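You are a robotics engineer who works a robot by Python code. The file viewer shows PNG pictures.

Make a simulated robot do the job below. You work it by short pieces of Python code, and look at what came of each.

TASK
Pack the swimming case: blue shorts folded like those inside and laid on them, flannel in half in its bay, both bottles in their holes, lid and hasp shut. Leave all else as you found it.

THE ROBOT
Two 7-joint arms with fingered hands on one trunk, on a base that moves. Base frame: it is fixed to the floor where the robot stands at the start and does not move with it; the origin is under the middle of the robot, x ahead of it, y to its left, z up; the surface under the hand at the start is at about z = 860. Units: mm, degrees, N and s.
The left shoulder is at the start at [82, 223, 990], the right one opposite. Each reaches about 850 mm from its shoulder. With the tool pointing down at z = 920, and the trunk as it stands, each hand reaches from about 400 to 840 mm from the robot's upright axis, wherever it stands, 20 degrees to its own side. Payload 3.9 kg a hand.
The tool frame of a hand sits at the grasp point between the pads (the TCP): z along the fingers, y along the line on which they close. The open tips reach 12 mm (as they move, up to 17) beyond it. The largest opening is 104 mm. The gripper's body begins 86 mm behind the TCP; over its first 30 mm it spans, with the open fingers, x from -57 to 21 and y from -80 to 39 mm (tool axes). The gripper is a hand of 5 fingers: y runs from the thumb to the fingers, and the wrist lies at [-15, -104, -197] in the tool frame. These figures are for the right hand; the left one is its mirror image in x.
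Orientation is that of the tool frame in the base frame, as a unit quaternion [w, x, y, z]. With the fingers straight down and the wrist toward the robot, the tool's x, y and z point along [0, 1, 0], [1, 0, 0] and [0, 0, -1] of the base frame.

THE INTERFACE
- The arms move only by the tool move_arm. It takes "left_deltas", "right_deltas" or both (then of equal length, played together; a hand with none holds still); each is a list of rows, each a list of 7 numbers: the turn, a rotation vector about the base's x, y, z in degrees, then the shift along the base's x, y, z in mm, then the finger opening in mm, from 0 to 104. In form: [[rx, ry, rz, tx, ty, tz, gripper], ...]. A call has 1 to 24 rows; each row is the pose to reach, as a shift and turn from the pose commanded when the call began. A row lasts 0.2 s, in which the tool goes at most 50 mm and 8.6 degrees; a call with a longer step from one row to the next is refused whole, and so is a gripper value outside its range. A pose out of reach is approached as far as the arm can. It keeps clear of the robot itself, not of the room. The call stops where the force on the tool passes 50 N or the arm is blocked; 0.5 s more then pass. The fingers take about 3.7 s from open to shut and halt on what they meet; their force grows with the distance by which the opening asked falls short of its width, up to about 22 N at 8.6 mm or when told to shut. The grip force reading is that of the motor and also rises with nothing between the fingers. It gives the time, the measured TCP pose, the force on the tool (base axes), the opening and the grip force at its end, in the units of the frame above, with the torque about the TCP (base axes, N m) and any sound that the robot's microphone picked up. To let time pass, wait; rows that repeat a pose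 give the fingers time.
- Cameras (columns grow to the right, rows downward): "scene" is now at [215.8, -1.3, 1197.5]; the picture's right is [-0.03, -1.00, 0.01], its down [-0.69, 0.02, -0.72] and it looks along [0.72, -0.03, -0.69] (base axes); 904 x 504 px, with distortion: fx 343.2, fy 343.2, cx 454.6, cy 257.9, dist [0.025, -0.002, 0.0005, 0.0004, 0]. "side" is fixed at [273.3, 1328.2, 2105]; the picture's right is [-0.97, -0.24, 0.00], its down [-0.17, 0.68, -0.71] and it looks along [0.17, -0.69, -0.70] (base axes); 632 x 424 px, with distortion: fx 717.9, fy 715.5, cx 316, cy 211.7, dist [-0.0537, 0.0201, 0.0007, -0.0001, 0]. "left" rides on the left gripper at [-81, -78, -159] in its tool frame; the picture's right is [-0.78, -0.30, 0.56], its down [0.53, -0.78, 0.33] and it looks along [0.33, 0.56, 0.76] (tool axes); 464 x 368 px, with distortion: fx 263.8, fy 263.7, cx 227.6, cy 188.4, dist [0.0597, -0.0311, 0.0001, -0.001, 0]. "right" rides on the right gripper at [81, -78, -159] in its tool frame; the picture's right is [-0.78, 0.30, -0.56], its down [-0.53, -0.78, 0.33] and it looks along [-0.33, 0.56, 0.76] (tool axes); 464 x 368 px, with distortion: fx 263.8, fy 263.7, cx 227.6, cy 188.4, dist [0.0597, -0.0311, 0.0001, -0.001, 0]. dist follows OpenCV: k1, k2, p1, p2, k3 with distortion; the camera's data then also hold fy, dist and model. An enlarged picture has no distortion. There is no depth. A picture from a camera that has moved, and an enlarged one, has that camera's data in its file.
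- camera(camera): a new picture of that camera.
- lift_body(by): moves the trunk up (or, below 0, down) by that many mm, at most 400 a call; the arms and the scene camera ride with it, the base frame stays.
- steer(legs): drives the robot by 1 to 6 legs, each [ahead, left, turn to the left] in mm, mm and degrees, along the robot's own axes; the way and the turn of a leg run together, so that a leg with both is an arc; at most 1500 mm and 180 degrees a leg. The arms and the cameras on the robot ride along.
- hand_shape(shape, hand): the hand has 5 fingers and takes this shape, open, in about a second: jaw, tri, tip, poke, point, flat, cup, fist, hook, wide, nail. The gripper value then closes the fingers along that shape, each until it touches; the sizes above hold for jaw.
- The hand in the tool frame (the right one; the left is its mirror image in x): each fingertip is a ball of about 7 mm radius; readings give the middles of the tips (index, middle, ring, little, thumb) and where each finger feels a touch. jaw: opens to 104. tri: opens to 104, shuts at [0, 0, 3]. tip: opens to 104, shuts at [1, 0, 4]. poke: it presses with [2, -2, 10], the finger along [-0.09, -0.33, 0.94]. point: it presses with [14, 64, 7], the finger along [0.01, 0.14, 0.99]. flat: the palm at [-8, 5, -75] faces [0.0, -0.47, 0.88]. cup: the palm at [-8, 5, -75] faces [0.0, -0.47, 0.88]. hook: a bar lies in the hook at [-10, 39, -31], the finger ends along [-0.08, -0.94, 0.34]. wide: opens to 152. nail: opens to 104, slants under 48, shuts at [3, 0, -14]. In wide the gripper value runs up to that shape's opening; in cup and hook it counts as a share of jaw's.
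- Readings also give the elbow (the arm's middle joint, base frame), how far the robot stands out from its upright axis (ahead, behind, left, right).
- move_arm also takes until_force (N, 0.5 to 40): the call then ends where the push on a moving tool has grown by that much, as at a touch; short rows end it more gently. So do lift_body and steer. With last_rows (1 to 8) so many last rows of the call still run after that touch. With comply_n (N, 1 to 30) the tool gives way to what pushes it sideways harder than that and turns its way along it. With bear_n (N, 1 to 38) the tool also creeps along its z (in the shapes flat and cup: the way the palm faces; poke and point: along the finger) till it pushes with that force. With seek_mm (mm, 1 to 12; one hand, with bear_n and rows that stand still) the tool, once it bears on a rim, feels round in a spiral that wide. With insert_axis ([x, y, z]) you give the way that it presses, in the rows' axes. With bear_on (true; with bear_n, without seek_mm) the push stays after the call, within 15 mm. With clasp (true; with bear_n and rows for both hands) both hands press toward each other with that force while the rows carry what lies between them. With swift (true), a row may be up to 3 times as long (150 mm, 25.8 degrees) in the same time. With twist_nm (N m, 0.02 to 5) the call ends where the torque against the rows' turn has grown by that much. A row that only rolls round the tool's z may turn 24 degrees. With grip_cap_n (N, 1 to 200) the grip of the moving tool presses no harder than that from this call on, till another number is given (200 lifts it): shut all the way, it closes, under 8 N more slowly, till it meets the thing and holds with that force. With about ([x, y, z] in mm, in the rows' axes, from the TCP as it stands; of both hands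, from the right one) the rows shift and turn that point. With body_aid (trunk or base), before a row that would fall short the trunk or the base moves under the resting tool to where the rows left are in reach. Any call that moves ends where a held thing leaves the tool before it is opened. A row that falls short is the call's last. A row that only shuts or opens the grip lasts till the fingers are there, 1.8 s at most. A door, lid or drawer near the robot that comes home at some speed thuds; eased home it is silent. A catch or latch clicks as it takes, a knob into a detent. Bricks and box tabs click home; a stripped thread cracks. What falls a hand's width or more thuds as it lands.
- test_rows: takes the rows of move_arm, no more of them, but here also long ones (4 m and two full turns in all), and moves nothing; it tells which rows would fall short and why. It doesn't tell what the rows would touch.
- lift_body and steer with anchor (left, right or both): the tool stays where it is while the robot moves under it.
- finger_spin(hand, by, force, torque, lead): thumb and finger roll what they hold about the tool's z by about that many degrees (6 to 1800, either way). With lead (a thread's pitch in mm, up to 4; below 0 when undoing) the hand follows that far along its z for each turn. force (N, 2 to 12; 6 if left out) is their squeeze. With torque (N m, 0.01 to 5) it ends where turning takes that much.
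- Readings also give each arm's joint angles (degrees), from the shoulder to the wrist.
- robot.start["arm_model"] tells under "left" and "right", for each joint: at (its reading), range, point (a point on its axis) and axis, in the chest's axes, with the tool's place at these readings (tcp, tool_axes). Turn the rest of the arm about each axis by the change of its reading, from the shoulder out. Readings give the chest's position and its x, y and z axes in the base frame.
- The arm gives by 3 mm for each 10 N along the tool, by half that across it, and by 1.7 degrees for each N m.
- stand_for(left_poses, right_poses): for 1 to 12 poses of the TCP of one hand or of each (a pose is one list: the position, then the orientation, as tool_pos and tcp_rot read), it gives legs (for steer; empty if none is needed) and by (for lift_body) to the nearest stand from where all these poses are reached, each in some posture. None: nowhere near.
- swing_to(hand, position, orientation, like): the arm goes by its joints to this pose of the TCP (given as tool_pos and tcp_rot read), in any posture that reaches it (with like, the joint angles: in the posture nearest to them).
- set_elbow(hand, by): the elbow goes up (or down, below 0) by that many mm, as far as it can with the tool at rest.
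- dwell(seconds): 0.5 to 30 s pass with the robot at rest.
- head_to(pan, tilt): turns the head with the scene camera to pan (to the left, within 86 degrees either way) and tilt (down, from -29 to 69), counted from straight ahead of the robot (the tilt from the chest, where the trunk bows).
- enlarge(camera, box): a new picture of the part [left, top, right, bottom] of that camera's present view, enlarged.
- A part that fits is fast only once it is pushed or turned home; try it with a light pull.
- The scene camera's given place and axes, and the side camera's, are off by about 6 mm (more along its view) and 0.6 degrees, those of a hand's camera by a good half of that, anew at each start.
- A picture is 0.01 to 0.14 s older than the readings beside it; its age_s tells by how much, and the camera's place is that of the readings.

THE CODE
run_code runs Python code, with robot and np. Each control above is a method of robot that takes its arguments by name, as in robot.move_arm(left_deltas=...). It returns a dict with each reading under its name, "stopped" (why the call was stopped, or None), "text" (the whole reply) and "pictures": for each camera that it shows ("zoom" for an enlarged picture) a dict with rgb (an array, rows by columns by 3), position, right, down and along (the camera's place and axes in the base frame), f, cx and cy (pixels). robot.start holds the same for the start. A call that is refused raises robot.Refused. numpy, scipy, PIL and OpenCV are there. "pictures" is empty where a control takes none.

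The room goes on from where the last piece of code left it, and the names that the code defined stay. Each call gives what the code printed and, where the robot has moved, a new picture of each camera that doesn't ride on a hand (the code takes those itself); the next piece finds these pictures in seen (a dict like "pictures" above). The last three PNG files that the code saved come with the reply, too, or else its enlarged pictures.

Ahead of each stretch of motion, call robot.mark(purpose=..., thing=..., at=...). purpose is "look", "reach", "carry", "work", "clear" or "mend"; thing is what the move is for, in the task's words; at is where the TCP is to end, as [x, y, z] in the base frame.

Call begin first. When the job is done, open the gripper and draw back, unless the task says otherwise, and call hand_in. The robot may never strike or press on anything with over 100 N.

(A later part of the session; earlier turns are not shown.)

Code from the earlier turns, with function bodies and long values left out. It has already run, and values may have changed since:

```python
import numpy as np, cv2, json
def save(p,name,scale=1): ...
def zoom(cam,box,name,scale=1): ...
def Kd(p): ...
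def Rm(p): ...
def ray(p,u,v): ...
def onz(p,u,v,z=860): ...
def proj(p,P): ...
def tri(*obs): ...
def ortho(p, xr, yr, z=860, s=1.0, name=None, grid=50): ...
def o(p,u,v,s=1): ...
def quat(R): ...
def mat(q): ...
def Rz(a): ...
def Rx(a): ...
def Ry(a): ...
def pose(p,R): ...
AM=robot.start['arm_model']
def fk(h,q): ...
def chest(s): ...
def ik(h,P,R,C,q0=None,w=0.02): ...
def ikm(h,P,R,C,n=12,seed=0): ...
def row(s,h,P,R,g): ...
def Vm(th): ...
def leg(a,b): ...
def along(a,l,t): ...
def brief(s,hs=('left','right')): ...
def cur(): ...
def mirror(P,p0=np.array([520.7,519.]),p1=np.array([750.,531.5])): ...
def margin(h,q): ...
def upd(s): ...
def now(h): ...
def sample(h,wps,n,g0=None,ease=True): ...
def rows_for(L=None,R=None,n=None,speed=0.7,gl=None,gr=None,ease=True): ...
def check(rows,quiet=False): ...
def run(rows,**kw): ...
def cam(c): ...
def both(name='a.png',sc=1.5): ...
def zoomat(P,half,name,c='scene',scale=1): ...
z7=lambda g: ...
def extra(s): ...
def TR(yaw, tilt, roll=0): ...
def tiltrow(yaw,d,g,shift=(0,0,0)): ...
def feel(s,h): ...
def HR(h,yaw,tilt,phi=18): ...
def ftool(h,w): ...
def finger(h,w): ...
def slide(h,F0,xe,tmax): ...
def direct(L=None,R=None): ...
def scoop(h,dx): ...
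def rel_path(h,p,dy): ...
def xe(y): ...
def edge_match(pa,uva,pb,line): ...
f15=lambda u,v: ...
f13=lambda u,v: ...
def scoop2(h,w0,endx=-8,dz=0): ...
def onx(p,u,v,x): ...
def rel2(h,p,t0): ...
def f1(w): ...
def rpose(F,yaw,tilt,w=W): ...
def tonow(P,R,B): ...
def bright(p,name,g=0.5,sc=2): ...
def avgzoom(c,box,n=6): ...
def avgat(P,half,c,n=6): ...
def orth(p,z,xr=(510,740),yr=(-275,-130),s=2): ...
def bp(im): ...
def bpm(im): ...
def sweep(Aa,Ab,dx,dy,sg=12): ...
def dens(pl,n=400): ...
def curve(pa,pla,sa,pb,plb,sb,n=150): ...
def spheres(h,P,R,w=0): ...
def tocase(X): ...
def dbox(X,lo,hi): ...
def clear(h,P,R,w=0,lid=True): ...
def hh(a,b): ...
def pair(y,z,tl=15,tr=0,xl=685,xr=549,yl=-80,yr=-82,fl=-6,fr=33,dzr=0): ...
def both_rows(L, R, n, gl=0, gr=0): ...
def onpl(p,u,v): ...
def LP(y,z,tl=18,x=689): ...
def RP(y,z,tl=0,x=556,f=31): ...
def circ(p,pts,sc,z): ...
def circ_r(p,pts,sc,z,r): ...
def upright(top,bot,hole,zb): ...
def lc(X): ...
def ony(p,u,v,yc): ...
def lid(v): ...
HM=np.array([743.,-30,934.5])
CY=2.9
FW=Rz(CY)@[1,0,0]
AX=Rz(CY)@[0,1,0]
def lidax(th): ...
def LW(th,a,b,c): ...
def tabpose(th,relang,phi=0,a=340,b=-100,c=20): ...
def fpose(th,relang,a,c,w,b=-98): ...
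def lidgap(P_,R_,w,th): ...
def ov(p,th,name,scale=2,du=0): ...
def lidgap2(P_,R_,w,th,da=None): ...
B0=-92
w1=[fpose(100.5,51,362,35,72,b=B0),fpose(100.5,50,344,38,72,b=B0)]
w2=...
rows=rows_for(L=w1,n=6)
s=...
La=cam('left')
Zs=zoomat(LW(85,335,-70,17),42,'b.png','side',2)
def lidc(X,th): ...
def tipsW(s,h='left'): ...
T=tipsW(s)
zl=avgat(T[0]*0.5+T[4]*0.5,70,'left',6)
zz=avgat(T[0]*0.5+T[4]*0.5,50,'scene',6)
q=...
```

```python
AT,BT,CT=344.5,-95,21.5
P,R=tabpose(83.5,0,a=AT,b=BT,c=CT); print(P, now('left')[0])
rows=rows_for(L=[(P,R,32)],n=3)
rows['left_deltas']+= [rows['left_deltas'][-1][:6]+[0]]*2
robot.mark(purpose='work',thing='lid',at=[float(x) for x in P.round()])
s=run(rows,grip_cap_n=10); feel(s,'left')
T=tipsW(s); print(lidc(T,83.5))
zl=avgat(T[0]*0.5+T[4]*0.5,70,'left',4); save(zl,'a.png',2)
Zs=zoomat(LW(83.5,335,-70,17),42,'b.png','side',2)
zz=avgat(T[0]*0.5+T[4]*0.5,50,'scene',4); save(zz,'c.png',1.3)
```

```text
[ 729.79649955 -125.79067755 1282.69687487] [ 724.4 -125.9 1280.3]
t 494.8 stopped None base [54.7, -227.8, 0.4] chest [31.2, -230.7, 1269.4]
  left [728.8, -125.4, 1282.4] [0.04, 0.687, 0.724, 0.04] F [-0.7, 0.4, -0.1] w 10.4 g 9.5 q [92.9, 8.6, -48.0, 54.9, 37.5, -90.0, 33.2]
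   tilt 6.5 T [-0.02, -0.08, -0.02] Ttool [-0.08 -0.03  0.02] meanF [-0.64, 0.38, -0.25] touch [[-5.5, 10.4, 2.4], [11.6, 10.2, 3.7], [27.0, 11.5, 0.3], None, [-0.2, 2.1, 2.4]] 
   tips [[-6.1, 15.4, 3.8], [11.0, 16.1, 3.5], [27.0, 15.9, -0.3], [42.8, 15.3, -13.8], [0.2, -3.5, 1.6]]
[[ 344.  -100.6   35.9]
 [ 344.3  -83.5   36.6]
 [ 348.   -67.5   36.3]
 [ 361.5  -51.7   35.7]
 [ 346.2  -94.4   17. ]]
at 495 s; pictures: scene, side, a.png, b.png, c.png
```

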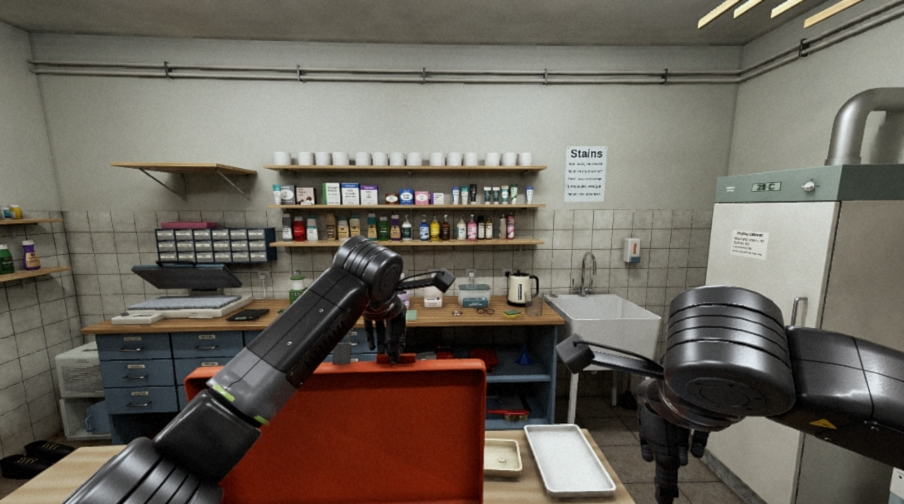

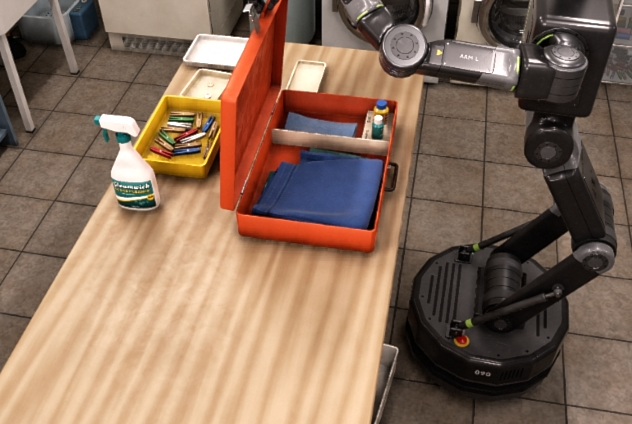

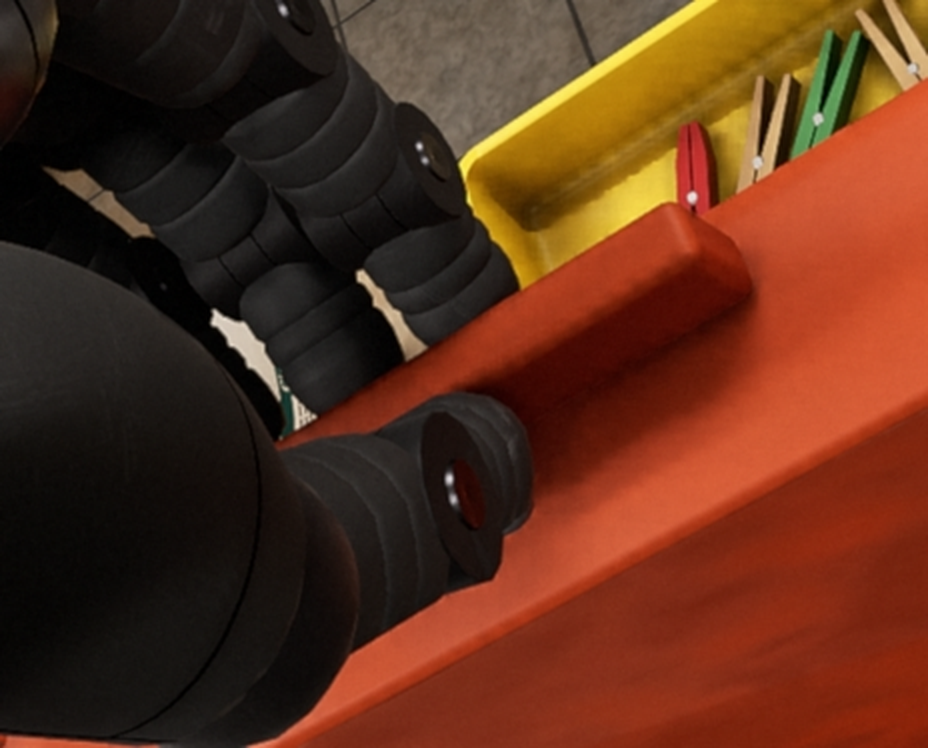

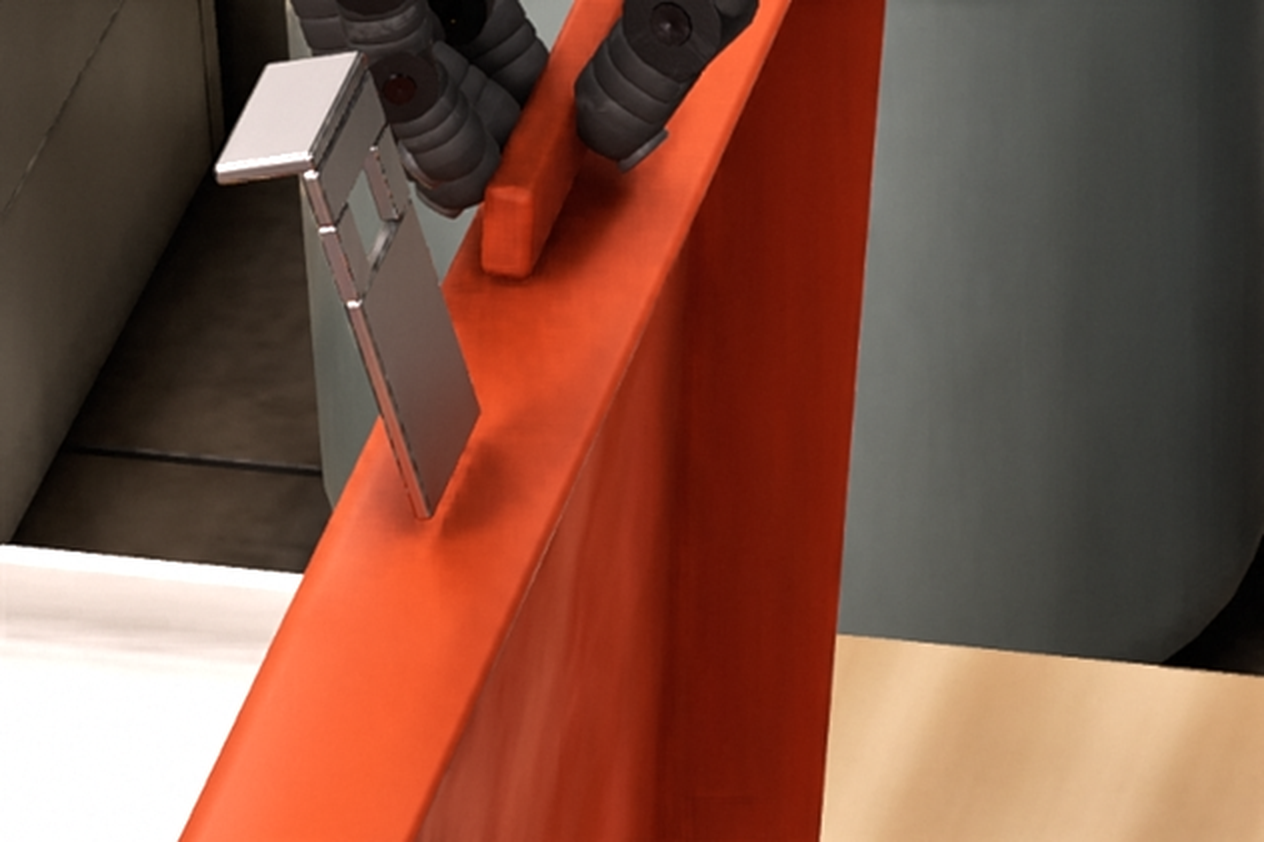

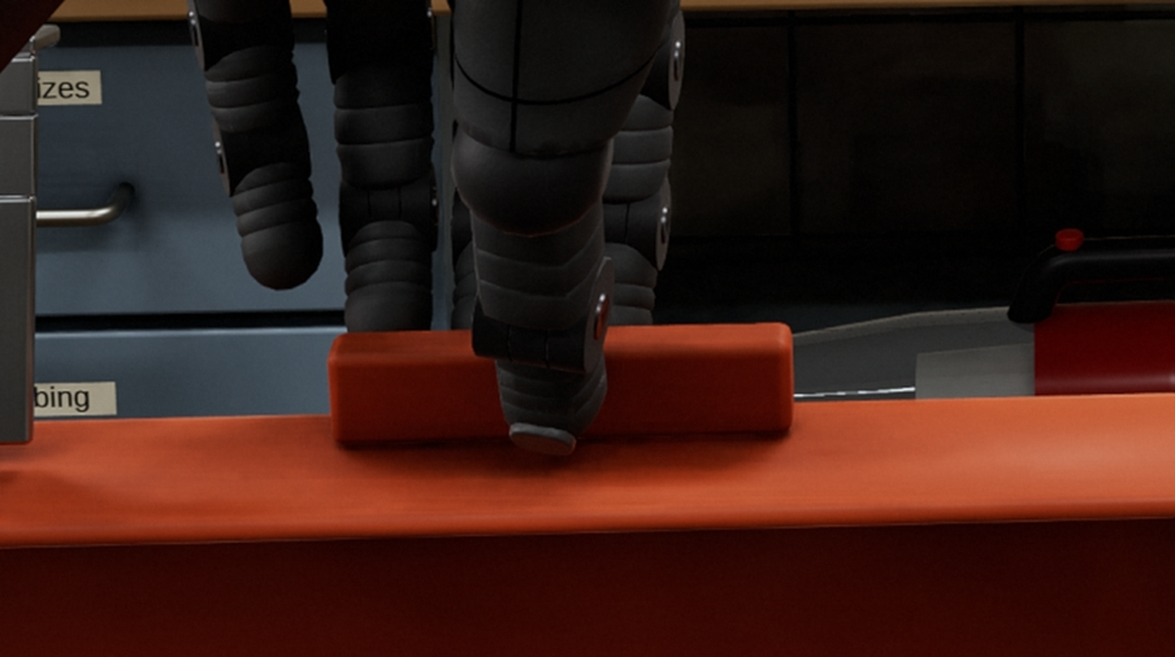

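```python
HM2=HM+5*FW+np.array([0,0,3.])
GP=np.array([0,6.2,3.])
P0,R0=now('left'); G0=P0+R0@GP
d=G0-HM2; RAD=np.hypot(d@FW,d[2]); PSI0=np.degrees(np.arctan2(d[2],-d@FW)); BG=d@AX
print(G0,RAD,PSI0,BG)
OFF=np.degrees(np.arcsin(19/RAD)); print('lid angle now',PSI0-OFF)
def rel_of(th): return np.interp(th,[0,20,40,60,85],[-12,-8,-4,-1,1])
def arc(th,rad=None,rel=None):
    rad=RAD if rad is None else rad; psi=np.radians(th+OFF); rel=rel_of(th) if rel is None else rel
    G=HM2+rad*(-np.cos(psi)*FW+np.sin(psi)*np.array([0,0,1.]))+BG*AX
    R=HR('left',CY,90-th+rel,0); return G-R@GP,R
for bx in (-60,-100,-140):
    q=np.array(s['left_joint angles']); print('base',bx)
    for th in (75,70,66,62,50,40,30,20,10,0):
        P,R=arc(th); c,Rc=chest(s); c=np.array(c)+[bx-54.7,0,0]
        q,e,er,pts=ik('left',P,R,(c,Rc),q); print('  ',th,P.round(),q.round(),round(e,1),round(er,1),'elbow',pts[3].round(),'wrist',pts[5].round())
```

```text
[ 735.29066258 -125.06721863 1280.11952729] 343.066629645543 87.07450709894725 -94.55543343172664
lid angle now 83.8996804062098
base -60
   75 [ 676. -128. 1275.] [ 94.   4. -50.  42.  33. -73.  31.] 0.0 0.0 elbow [ 281.    2. 1303.] wrist [ 523. -121. 1437.]
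   70 [ 647. -130. 1267.] [ 87.  12. -51.  63.  29. -78.  39.] 0.0 0.0 elbow [ 278.   43. 1264.] wrist [ 481. -123. 1417.]
   66 [ 624. -131. 1258.] [ 83.  16. -51.  75.  26. -80.  44.] 0.0 0.0 elbow [ 273.   65. 1241.] wrist [ 449. -125. 1398.]
   62 [ 602. -132. 1249.] [ 79.  19. -52.  85.  22. -82.  48.] 0.0 0.0 elbow [ 265.   83. 1220.] wrist [ 419. -126. 1377.]
   50 [ 541. -135. 1211.] [ 68.  26. -56. 108.   7. -85.  59.] 0.0 0.0 elbow [ 237.  120. 1165.] wrist [ 337. -130. 1304.]
   40 [ 496. -137. 1170.] [ 58.  30. -61. 120. -10. -85.  67.] 0.0 0.0 elbow [ 207.  140. 1124.] wrist [ 282. -133. 1232.]
   30 [ 460. -139. 1122.] [ 49.  33. -69. 124. -30. -83.  75.] 0.0 0.0 elbow [ 173.  153. 1087.] wrist [ 239. -135. 1153.]
   20 [ 432. -140. 1068.] [ 41.  34. -78. 120. -52. -82.  87.] 0.0 0.0 elbow [ 142.  159. 1060.] wrist [ 209. -137. 1069.]
   10 [ 414. -141. 1011.] [ 36.  32. -86. 110. -70. -84. 100.] 0.0 0.0 elbow [ 122.  151. 1038.] wrist [ 193. -138.  980.]
   0 [ 406. -142.  951.] [ 33.  28. -91.  92. -82. -90. 114.] 0.0 0.0 elbow [ 114.  126. 1018.] wrist [ 191. -138.  890.]
base -100
   75 [ 676. -128. 1275.] [103.  -8. -49.   7.  37. -56.  19.] 4.9 1.4 elbow [ 226.  -66. 1354.] wrist [ 514. -119. 1433.]
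   70 [ 647. -130. 1267.] [ 91.   6. -52.  46.  31. -69.  34.] 0.0 0.0 elbow [ 241.   11. 1289.] wrist [ 481. -123. 1417.]
   66 [ 624. -131. 1258.] [ 86.  12. -53.  62.  27. -73.  41.] 0.0 0.0 elbow [ 238.   43. 1259.] wrist [ 449. -125. 1398.]
   62 [ 602. -132. 1249.] [ 81.  16. -54.  74.  22. -75.  46.] 0.0 0.0 elbow [ 232.   66. 1234.] wrist [ 419. -126. 1377.]
   50 [ 541. -135. 1211.] [ 70.  24. -56.  99.   8. -78.  58.] 0.0 0.0 elbow [ 205.  109. 1173.] wrist [ 337. -130. 1304.]
   40 [ 496. -137. 1170.] [ 60.  28. -60. 111.  -9. -78.  67.] 0.0 0.0 elbow [ 175.  131. 1129.] wrist [ 282. -133. 1232.]
   30 [ 460. -139. 1122.] [ 50.  31. -67. 116. -28. -77.  76.] 0.0 0.0 elbow [ 141.  145. 1090.] wrist [ 239. -135. 1153.]
   20 [ 432. -140. 1068.] [ 42.  32. -74. 114. -49. -76.  88.] 0.0 0.0 elbow [ 111.  150. 1061.] wrist [ 209. -137. 1069.]
   10 [ 414. -141. 1011.] [ 37.  31. -81. 103. -68. -79. 102.] 0.0 0.0 elbow [  92.  142. 1039.] wrist [ 193. -138.  980.]
   0 [ 406. -142.  951.] [ 34.  25. -87.  86. -81. -85. 117.] 0.0 0.0 elbow [  85.  115. 1019.] wrist [ 191. -138.  890.]
base -140
   75 [ 676. -128. 1275.] [101.  -7. -51.   7.  38. -49.  20.] 25.8 6.6 elbow [ 189.  -63. 1344.] wrist [ 480. -112. 1413.]
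   70 [ 647. -130. 1267.] [101.  -8. -52.   7.  37. -51.  21.] 1.8 0.5 elbow [ 188.  -68. 1345.] wrist [ 478. -122. 1415.]
   66 [ 624. -131. 1258.] [ 90.   6. -55.  43.  29. -63.  36.] 0.0 0.0 elbow [ 202.    8. 1284.] wrist [ 449. -125. 1398.]
   62 [ 602. -132. 1249.] [ 85.  12. -55.  60.  24. -67.  43.] 0.0 0.0 elbow [ 198.   42. 1253.] wrist [ 419. -126. 1377.]
   50 [ 541. -135. 1211.] [ 72.  21. -57.  88.   8. -71.  57.] 0.0 0.0 elbow [ 173.   95. 1185.] wrist [ 337. -130. 1304.]
   40 [ 496. -137. 1170.] [ 62.  26. -60. 102.  -8. -72.  66.] 0.0 0.0 elbow [ 145.  120. 1136.] wrist [ 282. -133. 1232.]
   30 [ 460. -139. 1122.] [ 52.  29. -65. 108. -27. -71.  77.] 0.0 0.0 elbow [ 112.  134. 1095.] wrist [ 239. -135. 1153.]
   20 [ 432. -140. 1068.] [ 44.  30. -71. 106. -48. -71.  89.] 0.0 0.0 elbow [  82.  139. 1063.] wrist [ 209. -137. 1069.]
   10 [ 414. -141. 1011.] [ 39.  28. -78.  97. -66. -74. 105.] 0.0 0.0 elbow [  64.  130. 1041.] wrist [ 193. -138.  980.]
   0 [ 406. -142.  951.] [ 36.  23. -84.  79. -80. -80. 121.] 0.0 0.0 elbow [  58.  101. 1022.] wrist [ 191. -138.  890.]
at 495 s; pictures: none, as the robot has not moved
```

```python
def arc_rows(th0,th1,n,rad=None,ease=True):
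    u=np.arange(1,n+1)/n
    if ease: u=0.4*u+0.6*(3*u**2-2*u**3)
    return direct(L=[(*arc(th0+(th1-th0)*x,rad),0) for x in u])
def lidforce(s,th):
    ea,ec=lidax(th); F=np.array(s['left_contact_force']); print('   F radial %.1f across %.1f normal %.1f'%(F@ea,F@AX,F@ec))
rows=arc_rows(83.9,68,8); print(np.array(rows['left_deltas']))
if check(rows):
    robot.mark(purpose='work',thing='lid',at=[float(x) for x in arc(68)[0].round()])
    s=run(rows); feel(s,'left'); lidforce(s,68)
    zl0=zl
    zl=avgat(tipsW(s)[[0,4]].mean(0),70,'left',4); save(zl,'a.png',2)
    Zs=zoomat(LW(68,335,-70,17),42,'b.png','side',2)
```

```text
[[ 2.500e-01 -1.620e+00 -9.000e-02 -7.250e+00 -3.600e-01 -6.300e-01
   0.000e+00]
 [ 3.400e-01 -3.350e+00 -9.000e-02 -1.848e+01 -9.300e-01 -1.820e+00
   0.000e+00]
 [ 4.500e-01 -5.480e+00 -9.000e-02 -3.233e+01 -1.630e+00 -3.800e+00
   0.000e+00]
 [ 5.700e-01 -7.820e+00 -8.000e-02 -4.741e+01 -2.400e+00 -6.620e+00
   0.000e+00]
 [ 6.900e-01 -1.016e+01 -8.000e-02 -6.234e+01 -3.150e+00 -1.011e+01
   0.000e+00]
 [ 8.000e-01 -1.230e+01 -8.000e-02 -7.582e+01 -3.840e+00 -1.386e+01
   0.000e+00]
 [ 8.900e-01 -1.402e+01 -7.000e-02 -8.659e+01 -4.380e+00 -1.729e+01
   0.000e+00]
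 [ 9.500e-01 -1.513e+01 -7.000e-02 -9.344e+01 -4.730e+00 -1.968e+01
   0.000e+00]]
TEST: every row is in reach
left fingertips at the last pose, as now bent (base frame): [[651.0, -136.0, 1266.0], [651.0, -119.0, 1266.0], [649.0, -103.0, 1269.0], [643.0, -88.0, 1281.0], [634.0, -130.0, 1260.0]]
t 496.9 stopped None base [54.7, -227.8, 0.4] chest [30.2, -230.1, 1269.0]
  left [635.0, -129.6, 1263.8] [0.128, 0.677, 0.712, 0.135] F [-1.8, 1.6, 0.9] w 10.0 g 10.1 q [80.4, 22.2, -50.3, 100.1, 29.5, -98.6, 51.8]
   tilt 21.4 T [-0.04, -0.12, -0.08] Ttool [-0.12 -0.07  0.06] meanF None touch [[-6.0, 9.9, 2.7], [11.1, 10.5, 3.0], [26.6, 9.6, 0.2], None, [-0.4, 1.9, 2.3]] 
   tips [[-6.1, 15.4, 3.8], [11.0, 16.1, 3.5], [27.0, 15.9, -0.3], [42.8, 15.3, -13.8], [0.2, -3.5, 1.6]]
   F radial 1.5 across 1.7 normal -1.3
at 497 s; pictures: scene, side, a.png, b.png
```

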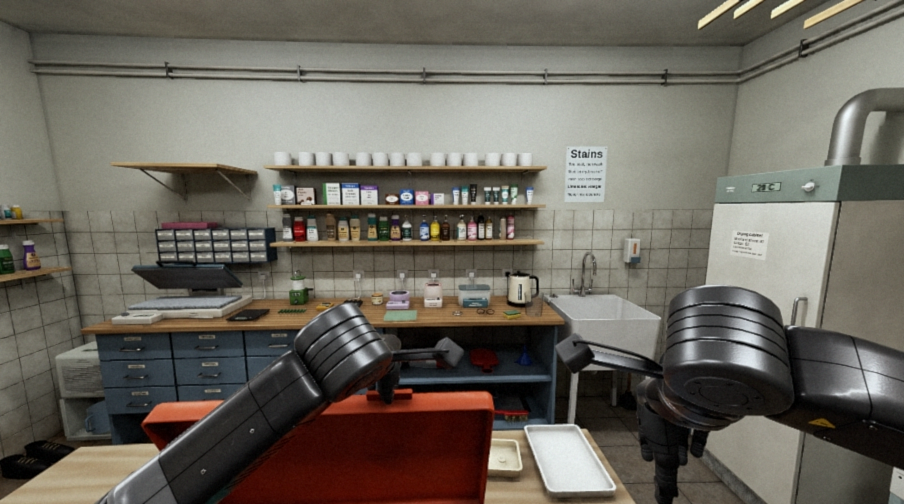

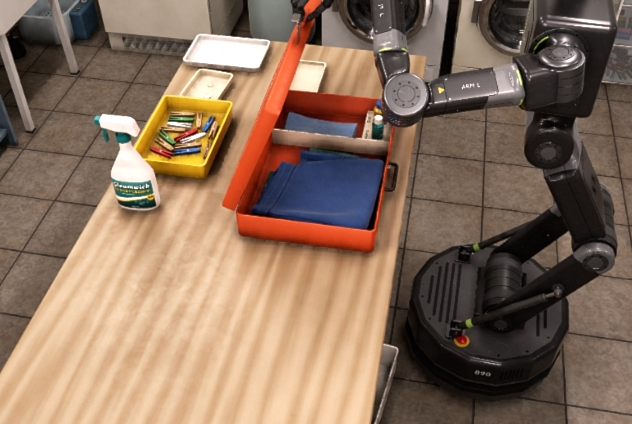

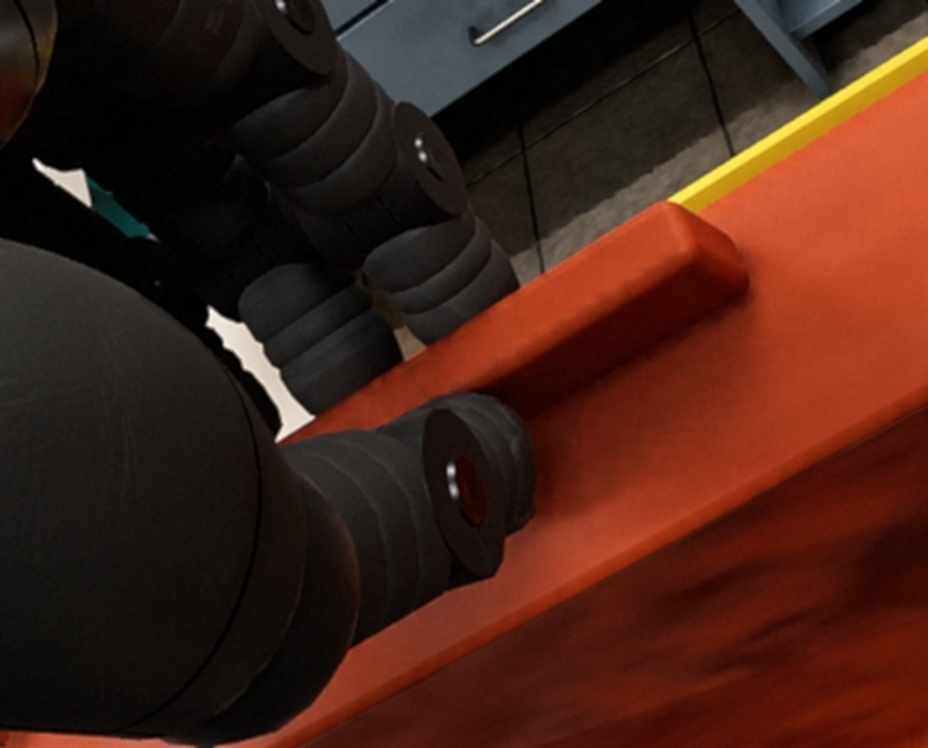

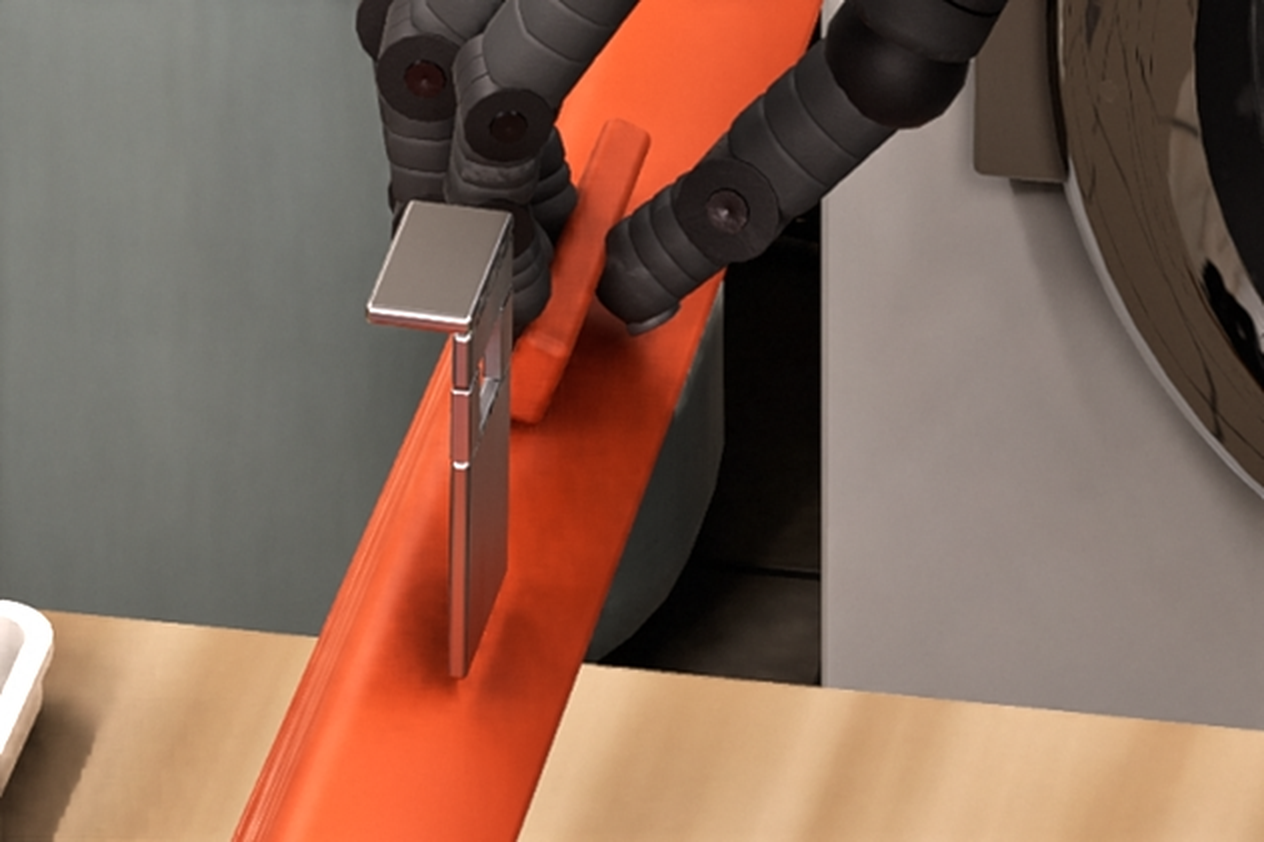

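```python
Zc=zoomat([585,-30,900],110,'c.png','side',2)
lg=[-155,0,0]
robot.mark(purpose='work',thing='lid',at=[float(x) for x in now('left')[0].round()])
s=upd(robot.steer(legs=[lg],anchor='left',until_force=12)); brief(s); feel(s,'left'); lidforce(s,68)
print(s['text'][:400])
zl=avgat(tipsW(s)[[0,4]].mean(0),70,'left',4); save(zl,'a.png',2)
```

```text
t 500.7 stopped None base [-98.9, -230.8, 0.3] chest [-125.4, -231.1, 1269.3]
  left [634.0, -129.6, 1263.2] [0.128, 0.678, 0.711, 0.136] F [-2.4, 0.9, 0.8] w 10.4 g 9.7 q [88.3, 8.8, -51.7, 54.2, 28.1, -71.5, 36.9]
  right [342.6, -456.8, 1251.3] [0.029, 0.825, 0.564, 0.001] F [-0.6, -0.2, -0.3] w 45.5 g 0.1 q [111.1, 50.1, -80.5, 117.0, -107.0, 105.6, -99.2]
   tilt 21.5 T [-0.05, -0.1, -0.08] Ttool [-0.1  -0.08  0.05] meanF None touch [[-5.9, 9.8, 3.0], [10.6, 9.8, 3.1], [28.1, 9.9, -0.4], None, [0.0, 1.6, 1.3]] 
   tips [[-6.1, 15.4, 3.8], [11.0, 16.1, 3.5], [28.4, 15.6, 0.2], [42.8, 15.3, -13.8], [0.2, -3.5, 1.6]]
   F radial 1.6 across 1.0 normal -1.9
time: 500.7
left_tool_pos: [634.0, -129.6, 1263.2]
left_tcp_rot: [0.128, 0.678, 0.711, 0.136]
left_contact_force: [-2.4, 0.9, 0.8]
left_wrist_torque: [-0.05, -0.1, -0.08]
left_width: 10.4
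left_grasp_force: 9.7
left_shape: jaw
left_fingertips: [[-6.1, 15.4, 3.8], [11.0, 16.1, 3.5], [28.4, 15.6, 0.2], [42.8, 15.3, -13.8], [0.2, -3.5, 1.6]]
left_touch: [[-5.9, 9.8, 3.0], [10.6, 9.8, 3.1], [28.1, 9.9,
at 501 s; pictures: scene, side, c.png, a.png
```

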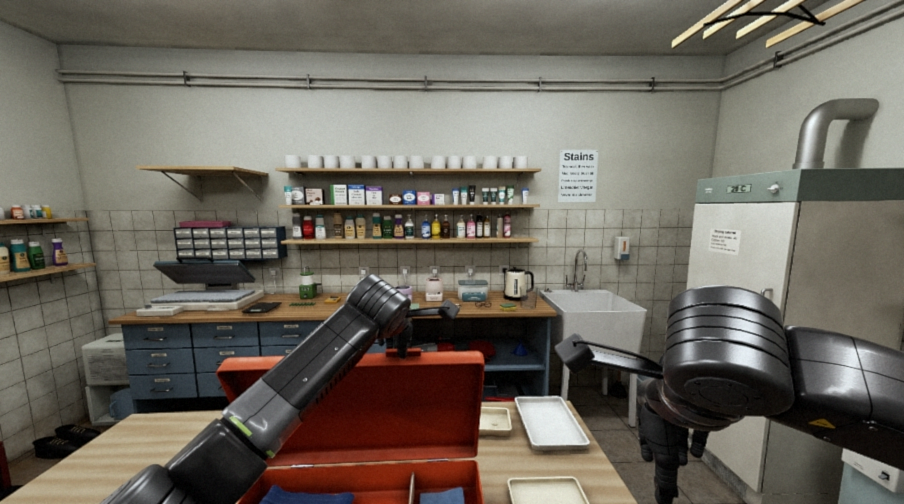

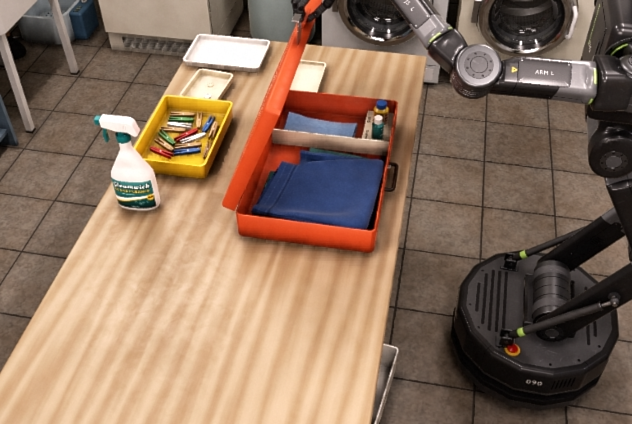

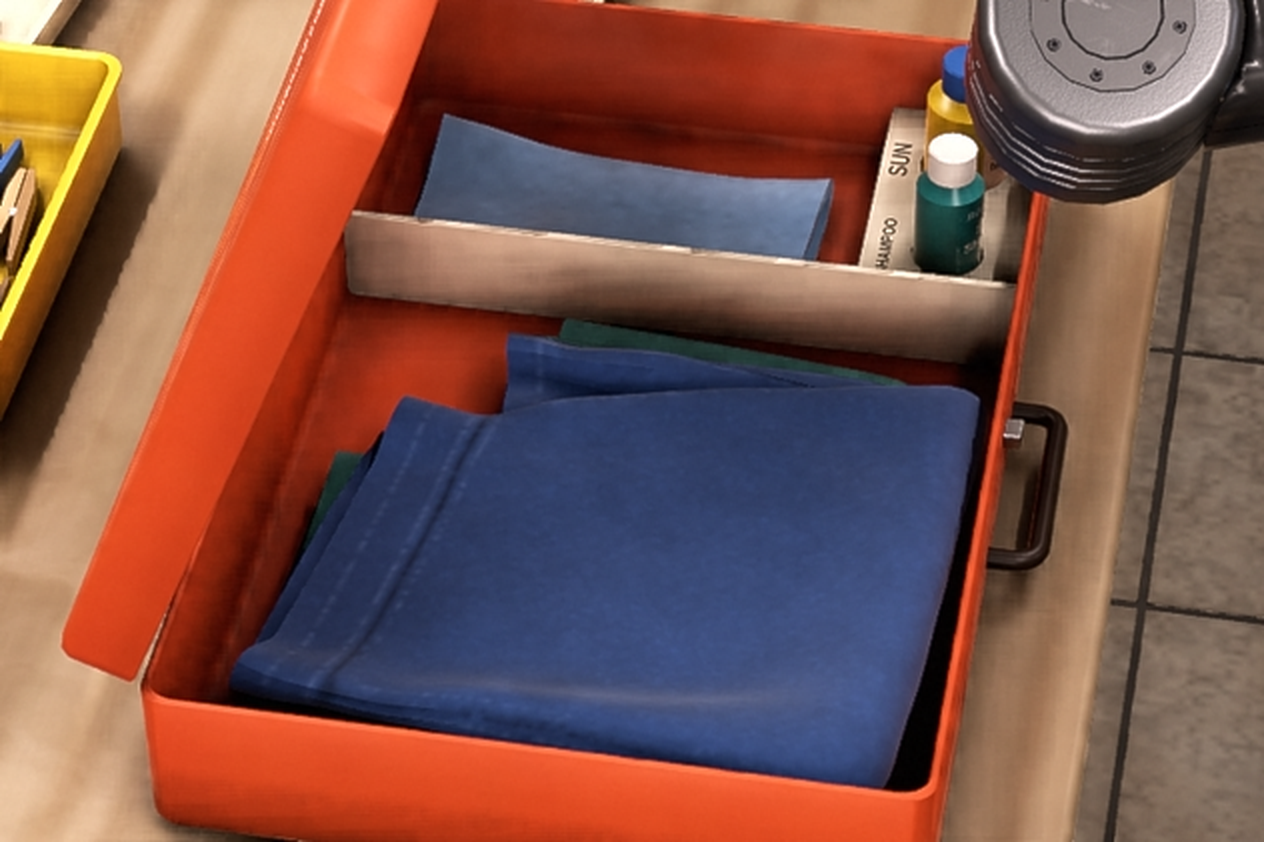

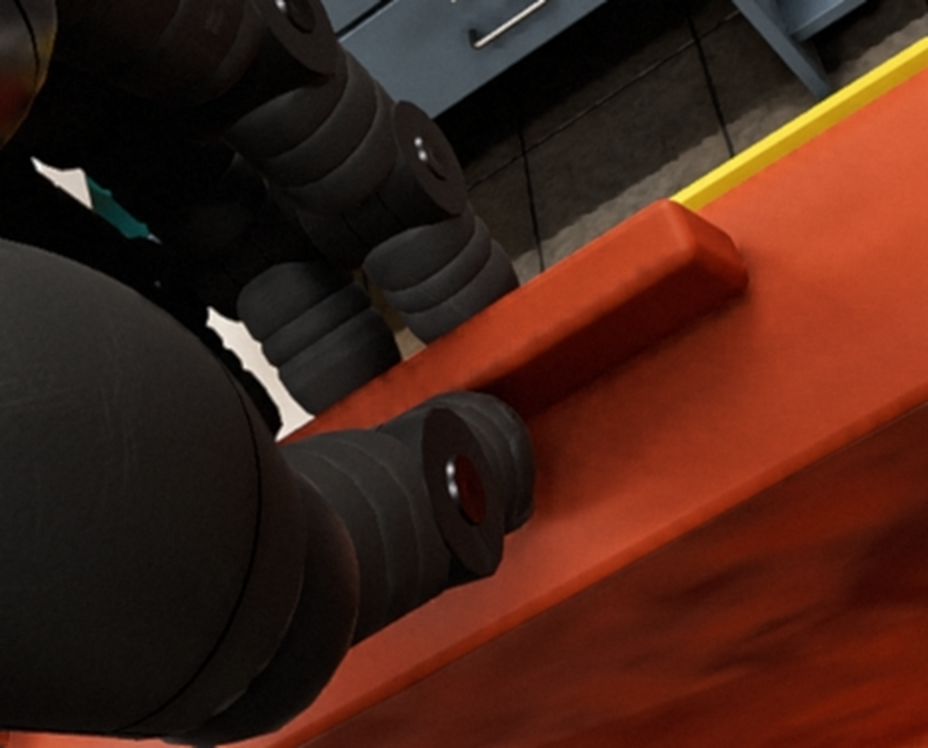

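```python
def rel_of(th): return np.interp(th,[0,30,68,85],[-4,-2,-0.4,1])
q=np.array(s['left_joint angles'])
for th in (60,50,40,30,20,10,0):
    P,R=arc(th); q,e,er,pts=ik('left',P,R,chest(s),q); print('  ',th,P.round(),q.round(),round(e,1),round(er,1),'elbow',pts[3].round(),'wrist',pts[5].round())
ok=check(arc_rows(67.8,0,24,ease=False))
if ok:
    rows=arc_rows(67.8,32,16)
    robot.mark(purpose='work',thing='lid',at=[float(x) for x in arc(32)[0].round()])
    s=run(rows); feel(s,'left'); lidforce(s,32)
    zl=avgat(tipsW(s)[[0,4]].mean(0),70,'left',4); save(zl,'a.png',2)
    Zs=zoomat(LW(32,335,-70,17),42,'b.png','side',2)
```

```text
60 [ 591. -132. 1243.] [ 79.  17. -53.  78.  19. -75.  48.] 0.0 0.0 elbow [ 226.   72. 1220.] wrist [ 403. -127. 1364.]
   50 [ 541. -135. 1211.] [ 68.  23. -55.  99.   5. -77.  58.] 0.0 0.0 elbow [ 201.  107. 1167.] wrist [ 335. -130. 1299.]
   40 [ 497. -137. 1170.] [ 58.  28. -60. 111. -13. -77.  67.] 0.0 0.0 elbow [ 169.  130. 1120.] wrist [ 279. -133. 1222.]
   30 [ 460. -139. 1122.] [ 48.  31. -67. 115. -35. -75.  78.] 0.0 0.0 elbow [ 133.  143. 1081.] wrist [ 237. -135. 1138.]
   20 [ 433. -140. 1068.] [ 40.  32. -75. 110. -57. -75.  92.] 0.0 0.0 elbow [ 103.  147. 1053.] wrist [ 210. -137. 1048.]
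   10 [ 415. -141. 1010.] [ 36.  29. -82.  98. -76. -80. 108.] 0.0 0.0 elbow [  88.  134. 1033.] wrist [ 198. -137.  954.]
   0 [ 407. -142.  951.] [ 34.  22. -87.  77. -89. -89. 124.] 0.0 0.0 elbow [  85.   97. 1012.] wrist [ 203. -137.  860.]
TEST: every row is in reach
left fingertips at the last pose, as now bent (base frame): [[412.0, -148.0, 965.0], [411.0, -131.0, 966.0], [407.0, -114.0, 966.0], [393.0, -100.0, 966.0], [409.0, -142.0, 947.0]]
t 504.3 stopped None base [-98.8, -230.8, 0.3] chest [-127.3, -230.4, 1269.5]
  left [463.9, -137.6, 1133.0] [0.327, 0.607, 0.639, 0.34] F [-3.5, 3.4, -0.2] w 10.4 g 10.1 q [50.5, 30.7, -66.2, 115.5, -30.1, -75.8, 76.3]
   tilt 56.3 T [0.01, -0.14, -0.25] Ttool [-0.14 -0.21  0.14] meanF None touch [[-7.2, 9.4, 2.8], [10.5, 9.7, 2.6], [27.6, 9.8, 0.1], None, [-0.6, 2.6, 2.1]] 
   tips [[-6.1, 15.4, 3.8], [10.1, 16.3, 3.5], [28.4, 15.6, 0.2], [42.8, 15.3, -13.8], [0.2, -3.5, 1.6]]
   F radial 2.7 across 3.6 normal -1.9
at 504 s; pictures: scene, side, a.png, b.png
```

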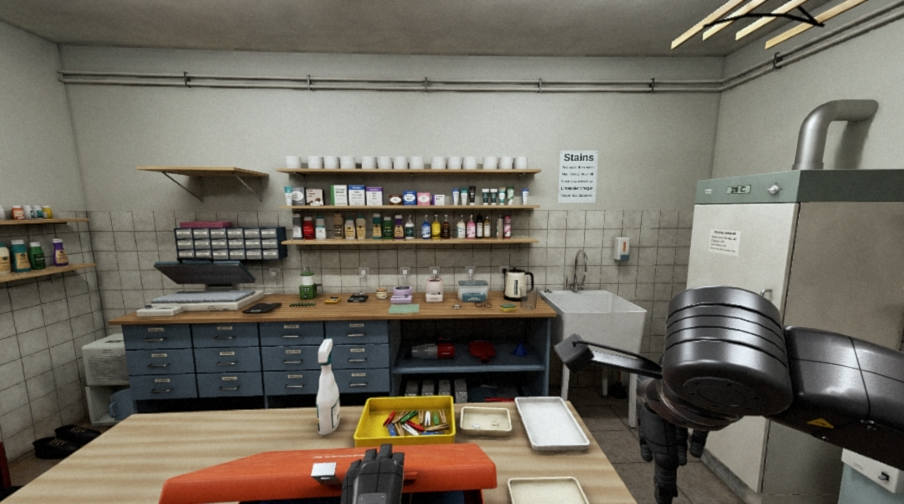

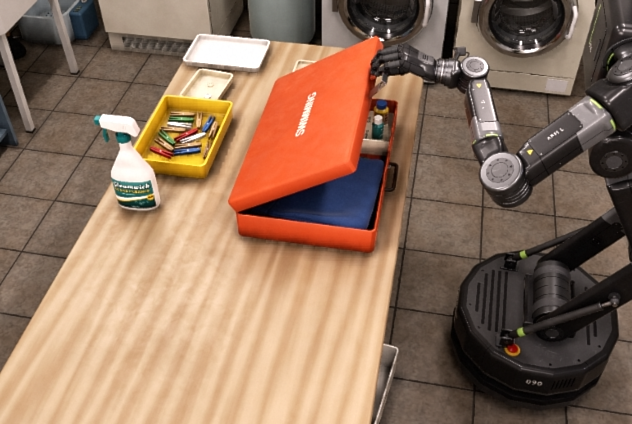

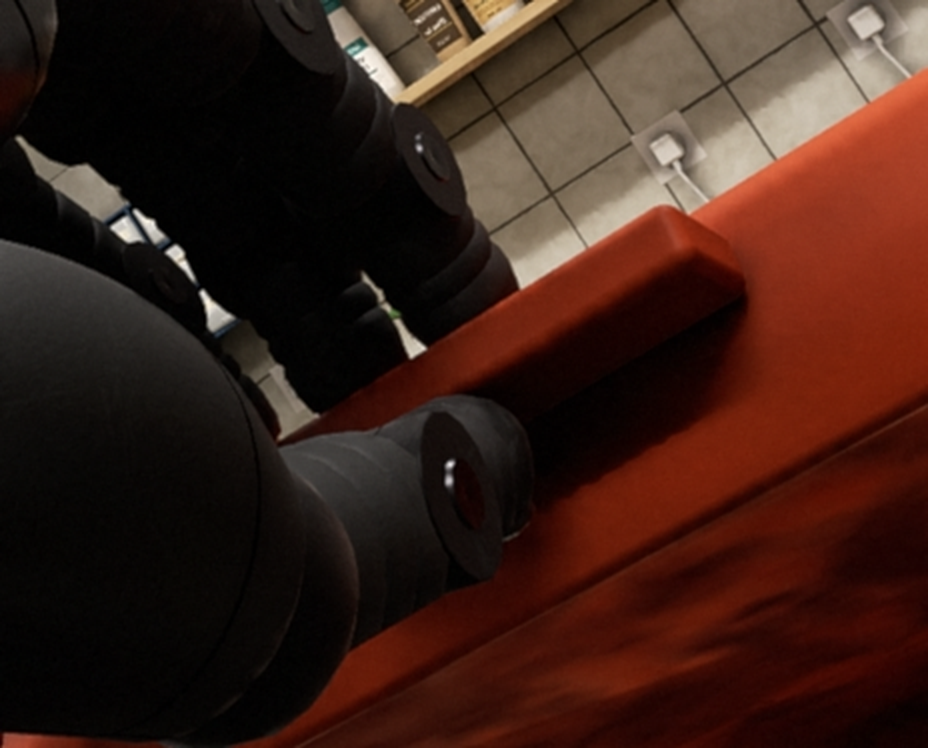

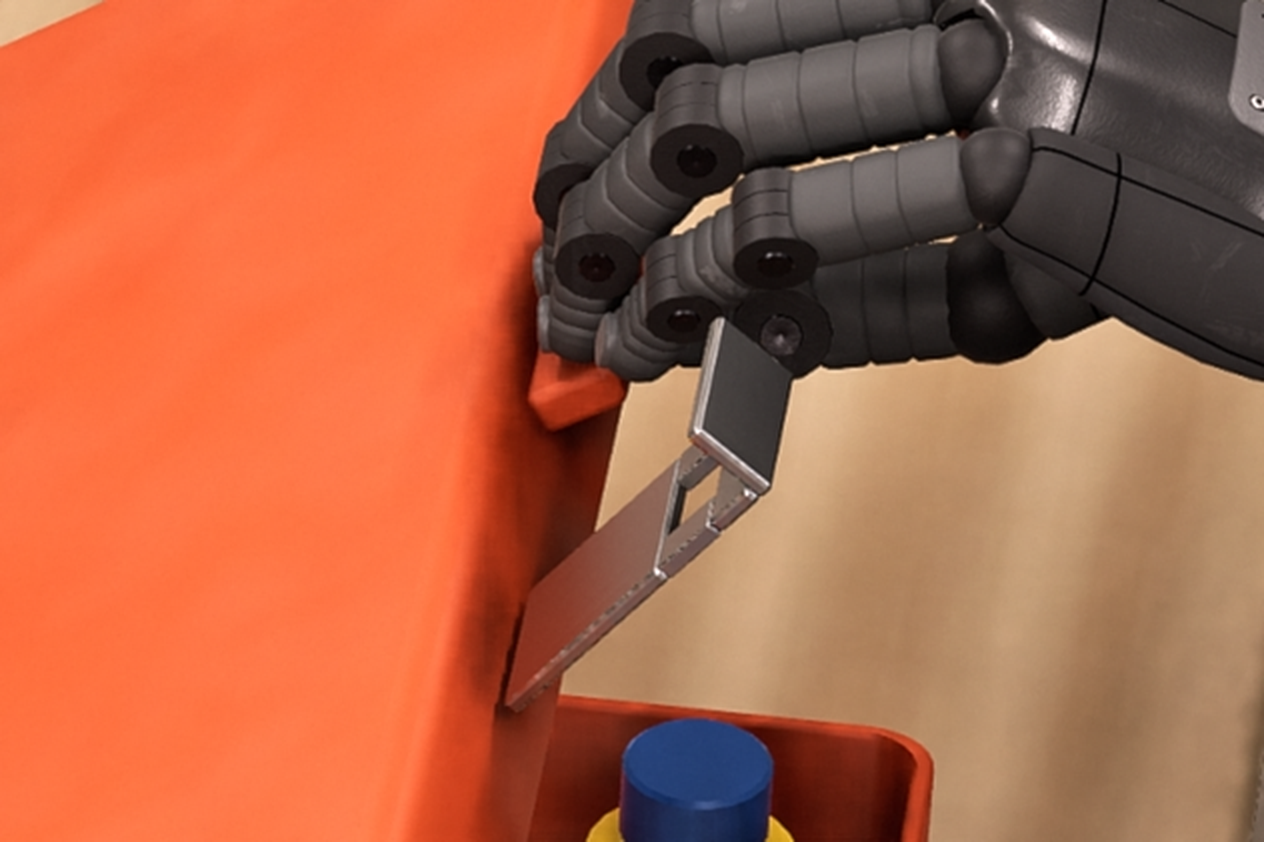

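```python
BG+=1.0
rows=arc_rows(32,3.5,14)
robot.mark(purpose='work',thing='lid',at=[float(x) for x in arc(0)[0].round()])
s=run(rows); feel(s,'left'); lidforce(s,3.5)
F=np.array(s['left_contact_force'])
if not s['stopped'] and np.linalg.norm(F)<9:
    s=run(arc_rows(3.5,-1.5,12,ease=False),until_force=4); feel(s,'left'); lidforce(s,0)
print([l for l in s['text'].split('\n') if 'sound' in l.lower() or 'heard' in l.lower()])
La=cam('left'); save(La,'a.png',2)
Zs=zoomat(LW(0,335,-40,0),50,'b.png','side',2)
Zc=zoomat([570,215,930],75,'c.png','side',2)
```

```text
t 507.5 stopped None base [-98.8, -230.8, 0.3] chest [-127.7, -230.4, 1269.0]
  left [406.4, -141.1, 970.6] [0.454, 0.518, 0.544, 0.48] F [-6.3, 3.3, -1.0] w 9.6 g 9.8 q [32.8, 25.0, -83.6, 85.4, -86.7, -84.2, 117.6]
   tilt 82.7 T [0.08, -0.23, -0.21] Ttool [-0.23 -0.2   0.09] meanF None touch [[-6.4, 11.3, 3.3], [10.9, 9.2, 3.8], [28.5, 10.1, -0.1], None, [0.0, 2.4, 1.9]] 
   tips [[-5.7, 14.9, 2.8], [11.2, 15.2, 3.3], [28.1, 15.9, -0.6], [42.8, 15.3, -13.8], [0.2, -4.1, 1.5]]
   F radial 6.1 across 3.6 normal -1.4
t 509.8 stopped stopped in row 9 (left hand): the force on the tool changed by as much as was asked; the commanded pose now lies on the row's line, as far along as the tool got base [-98.6, -230.8, 0.3] chest [-127.2, -230.5, 1269.0]
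  left [405.4, -141.3, 955.2] [0.473, 0.504, 0.531, 0.491] F [-2.6, 3.1, 0.4] w 10.4 g 10.0 q [32.0, 22.7, -84.3, 78.6, -90.7, -86.8, 123.2]
   tilt 85.9 T [0.11, -0.31, -0.2] Ttool [-0.31 -0.19  0.11] meanF None touch [[-5.1, 11.5, 4.2], [10.9, 10.8, 2.5], [27.7, 10.8, 0.4], None, [-0.2, 3.1, -0.3]] 
   tips [[-4.8, 15.9, 3.5], [10.2, 17.4, 3.2], [26.9, 16.9, -0.4], [42.8, 15.3, -13.8], [0.3, -3.2, 2.1]]
   F radial 2.4 across 3.2 normal 0.4
[]
at 510 s; pictures: scene, side, a.png, b.png, c.png
```

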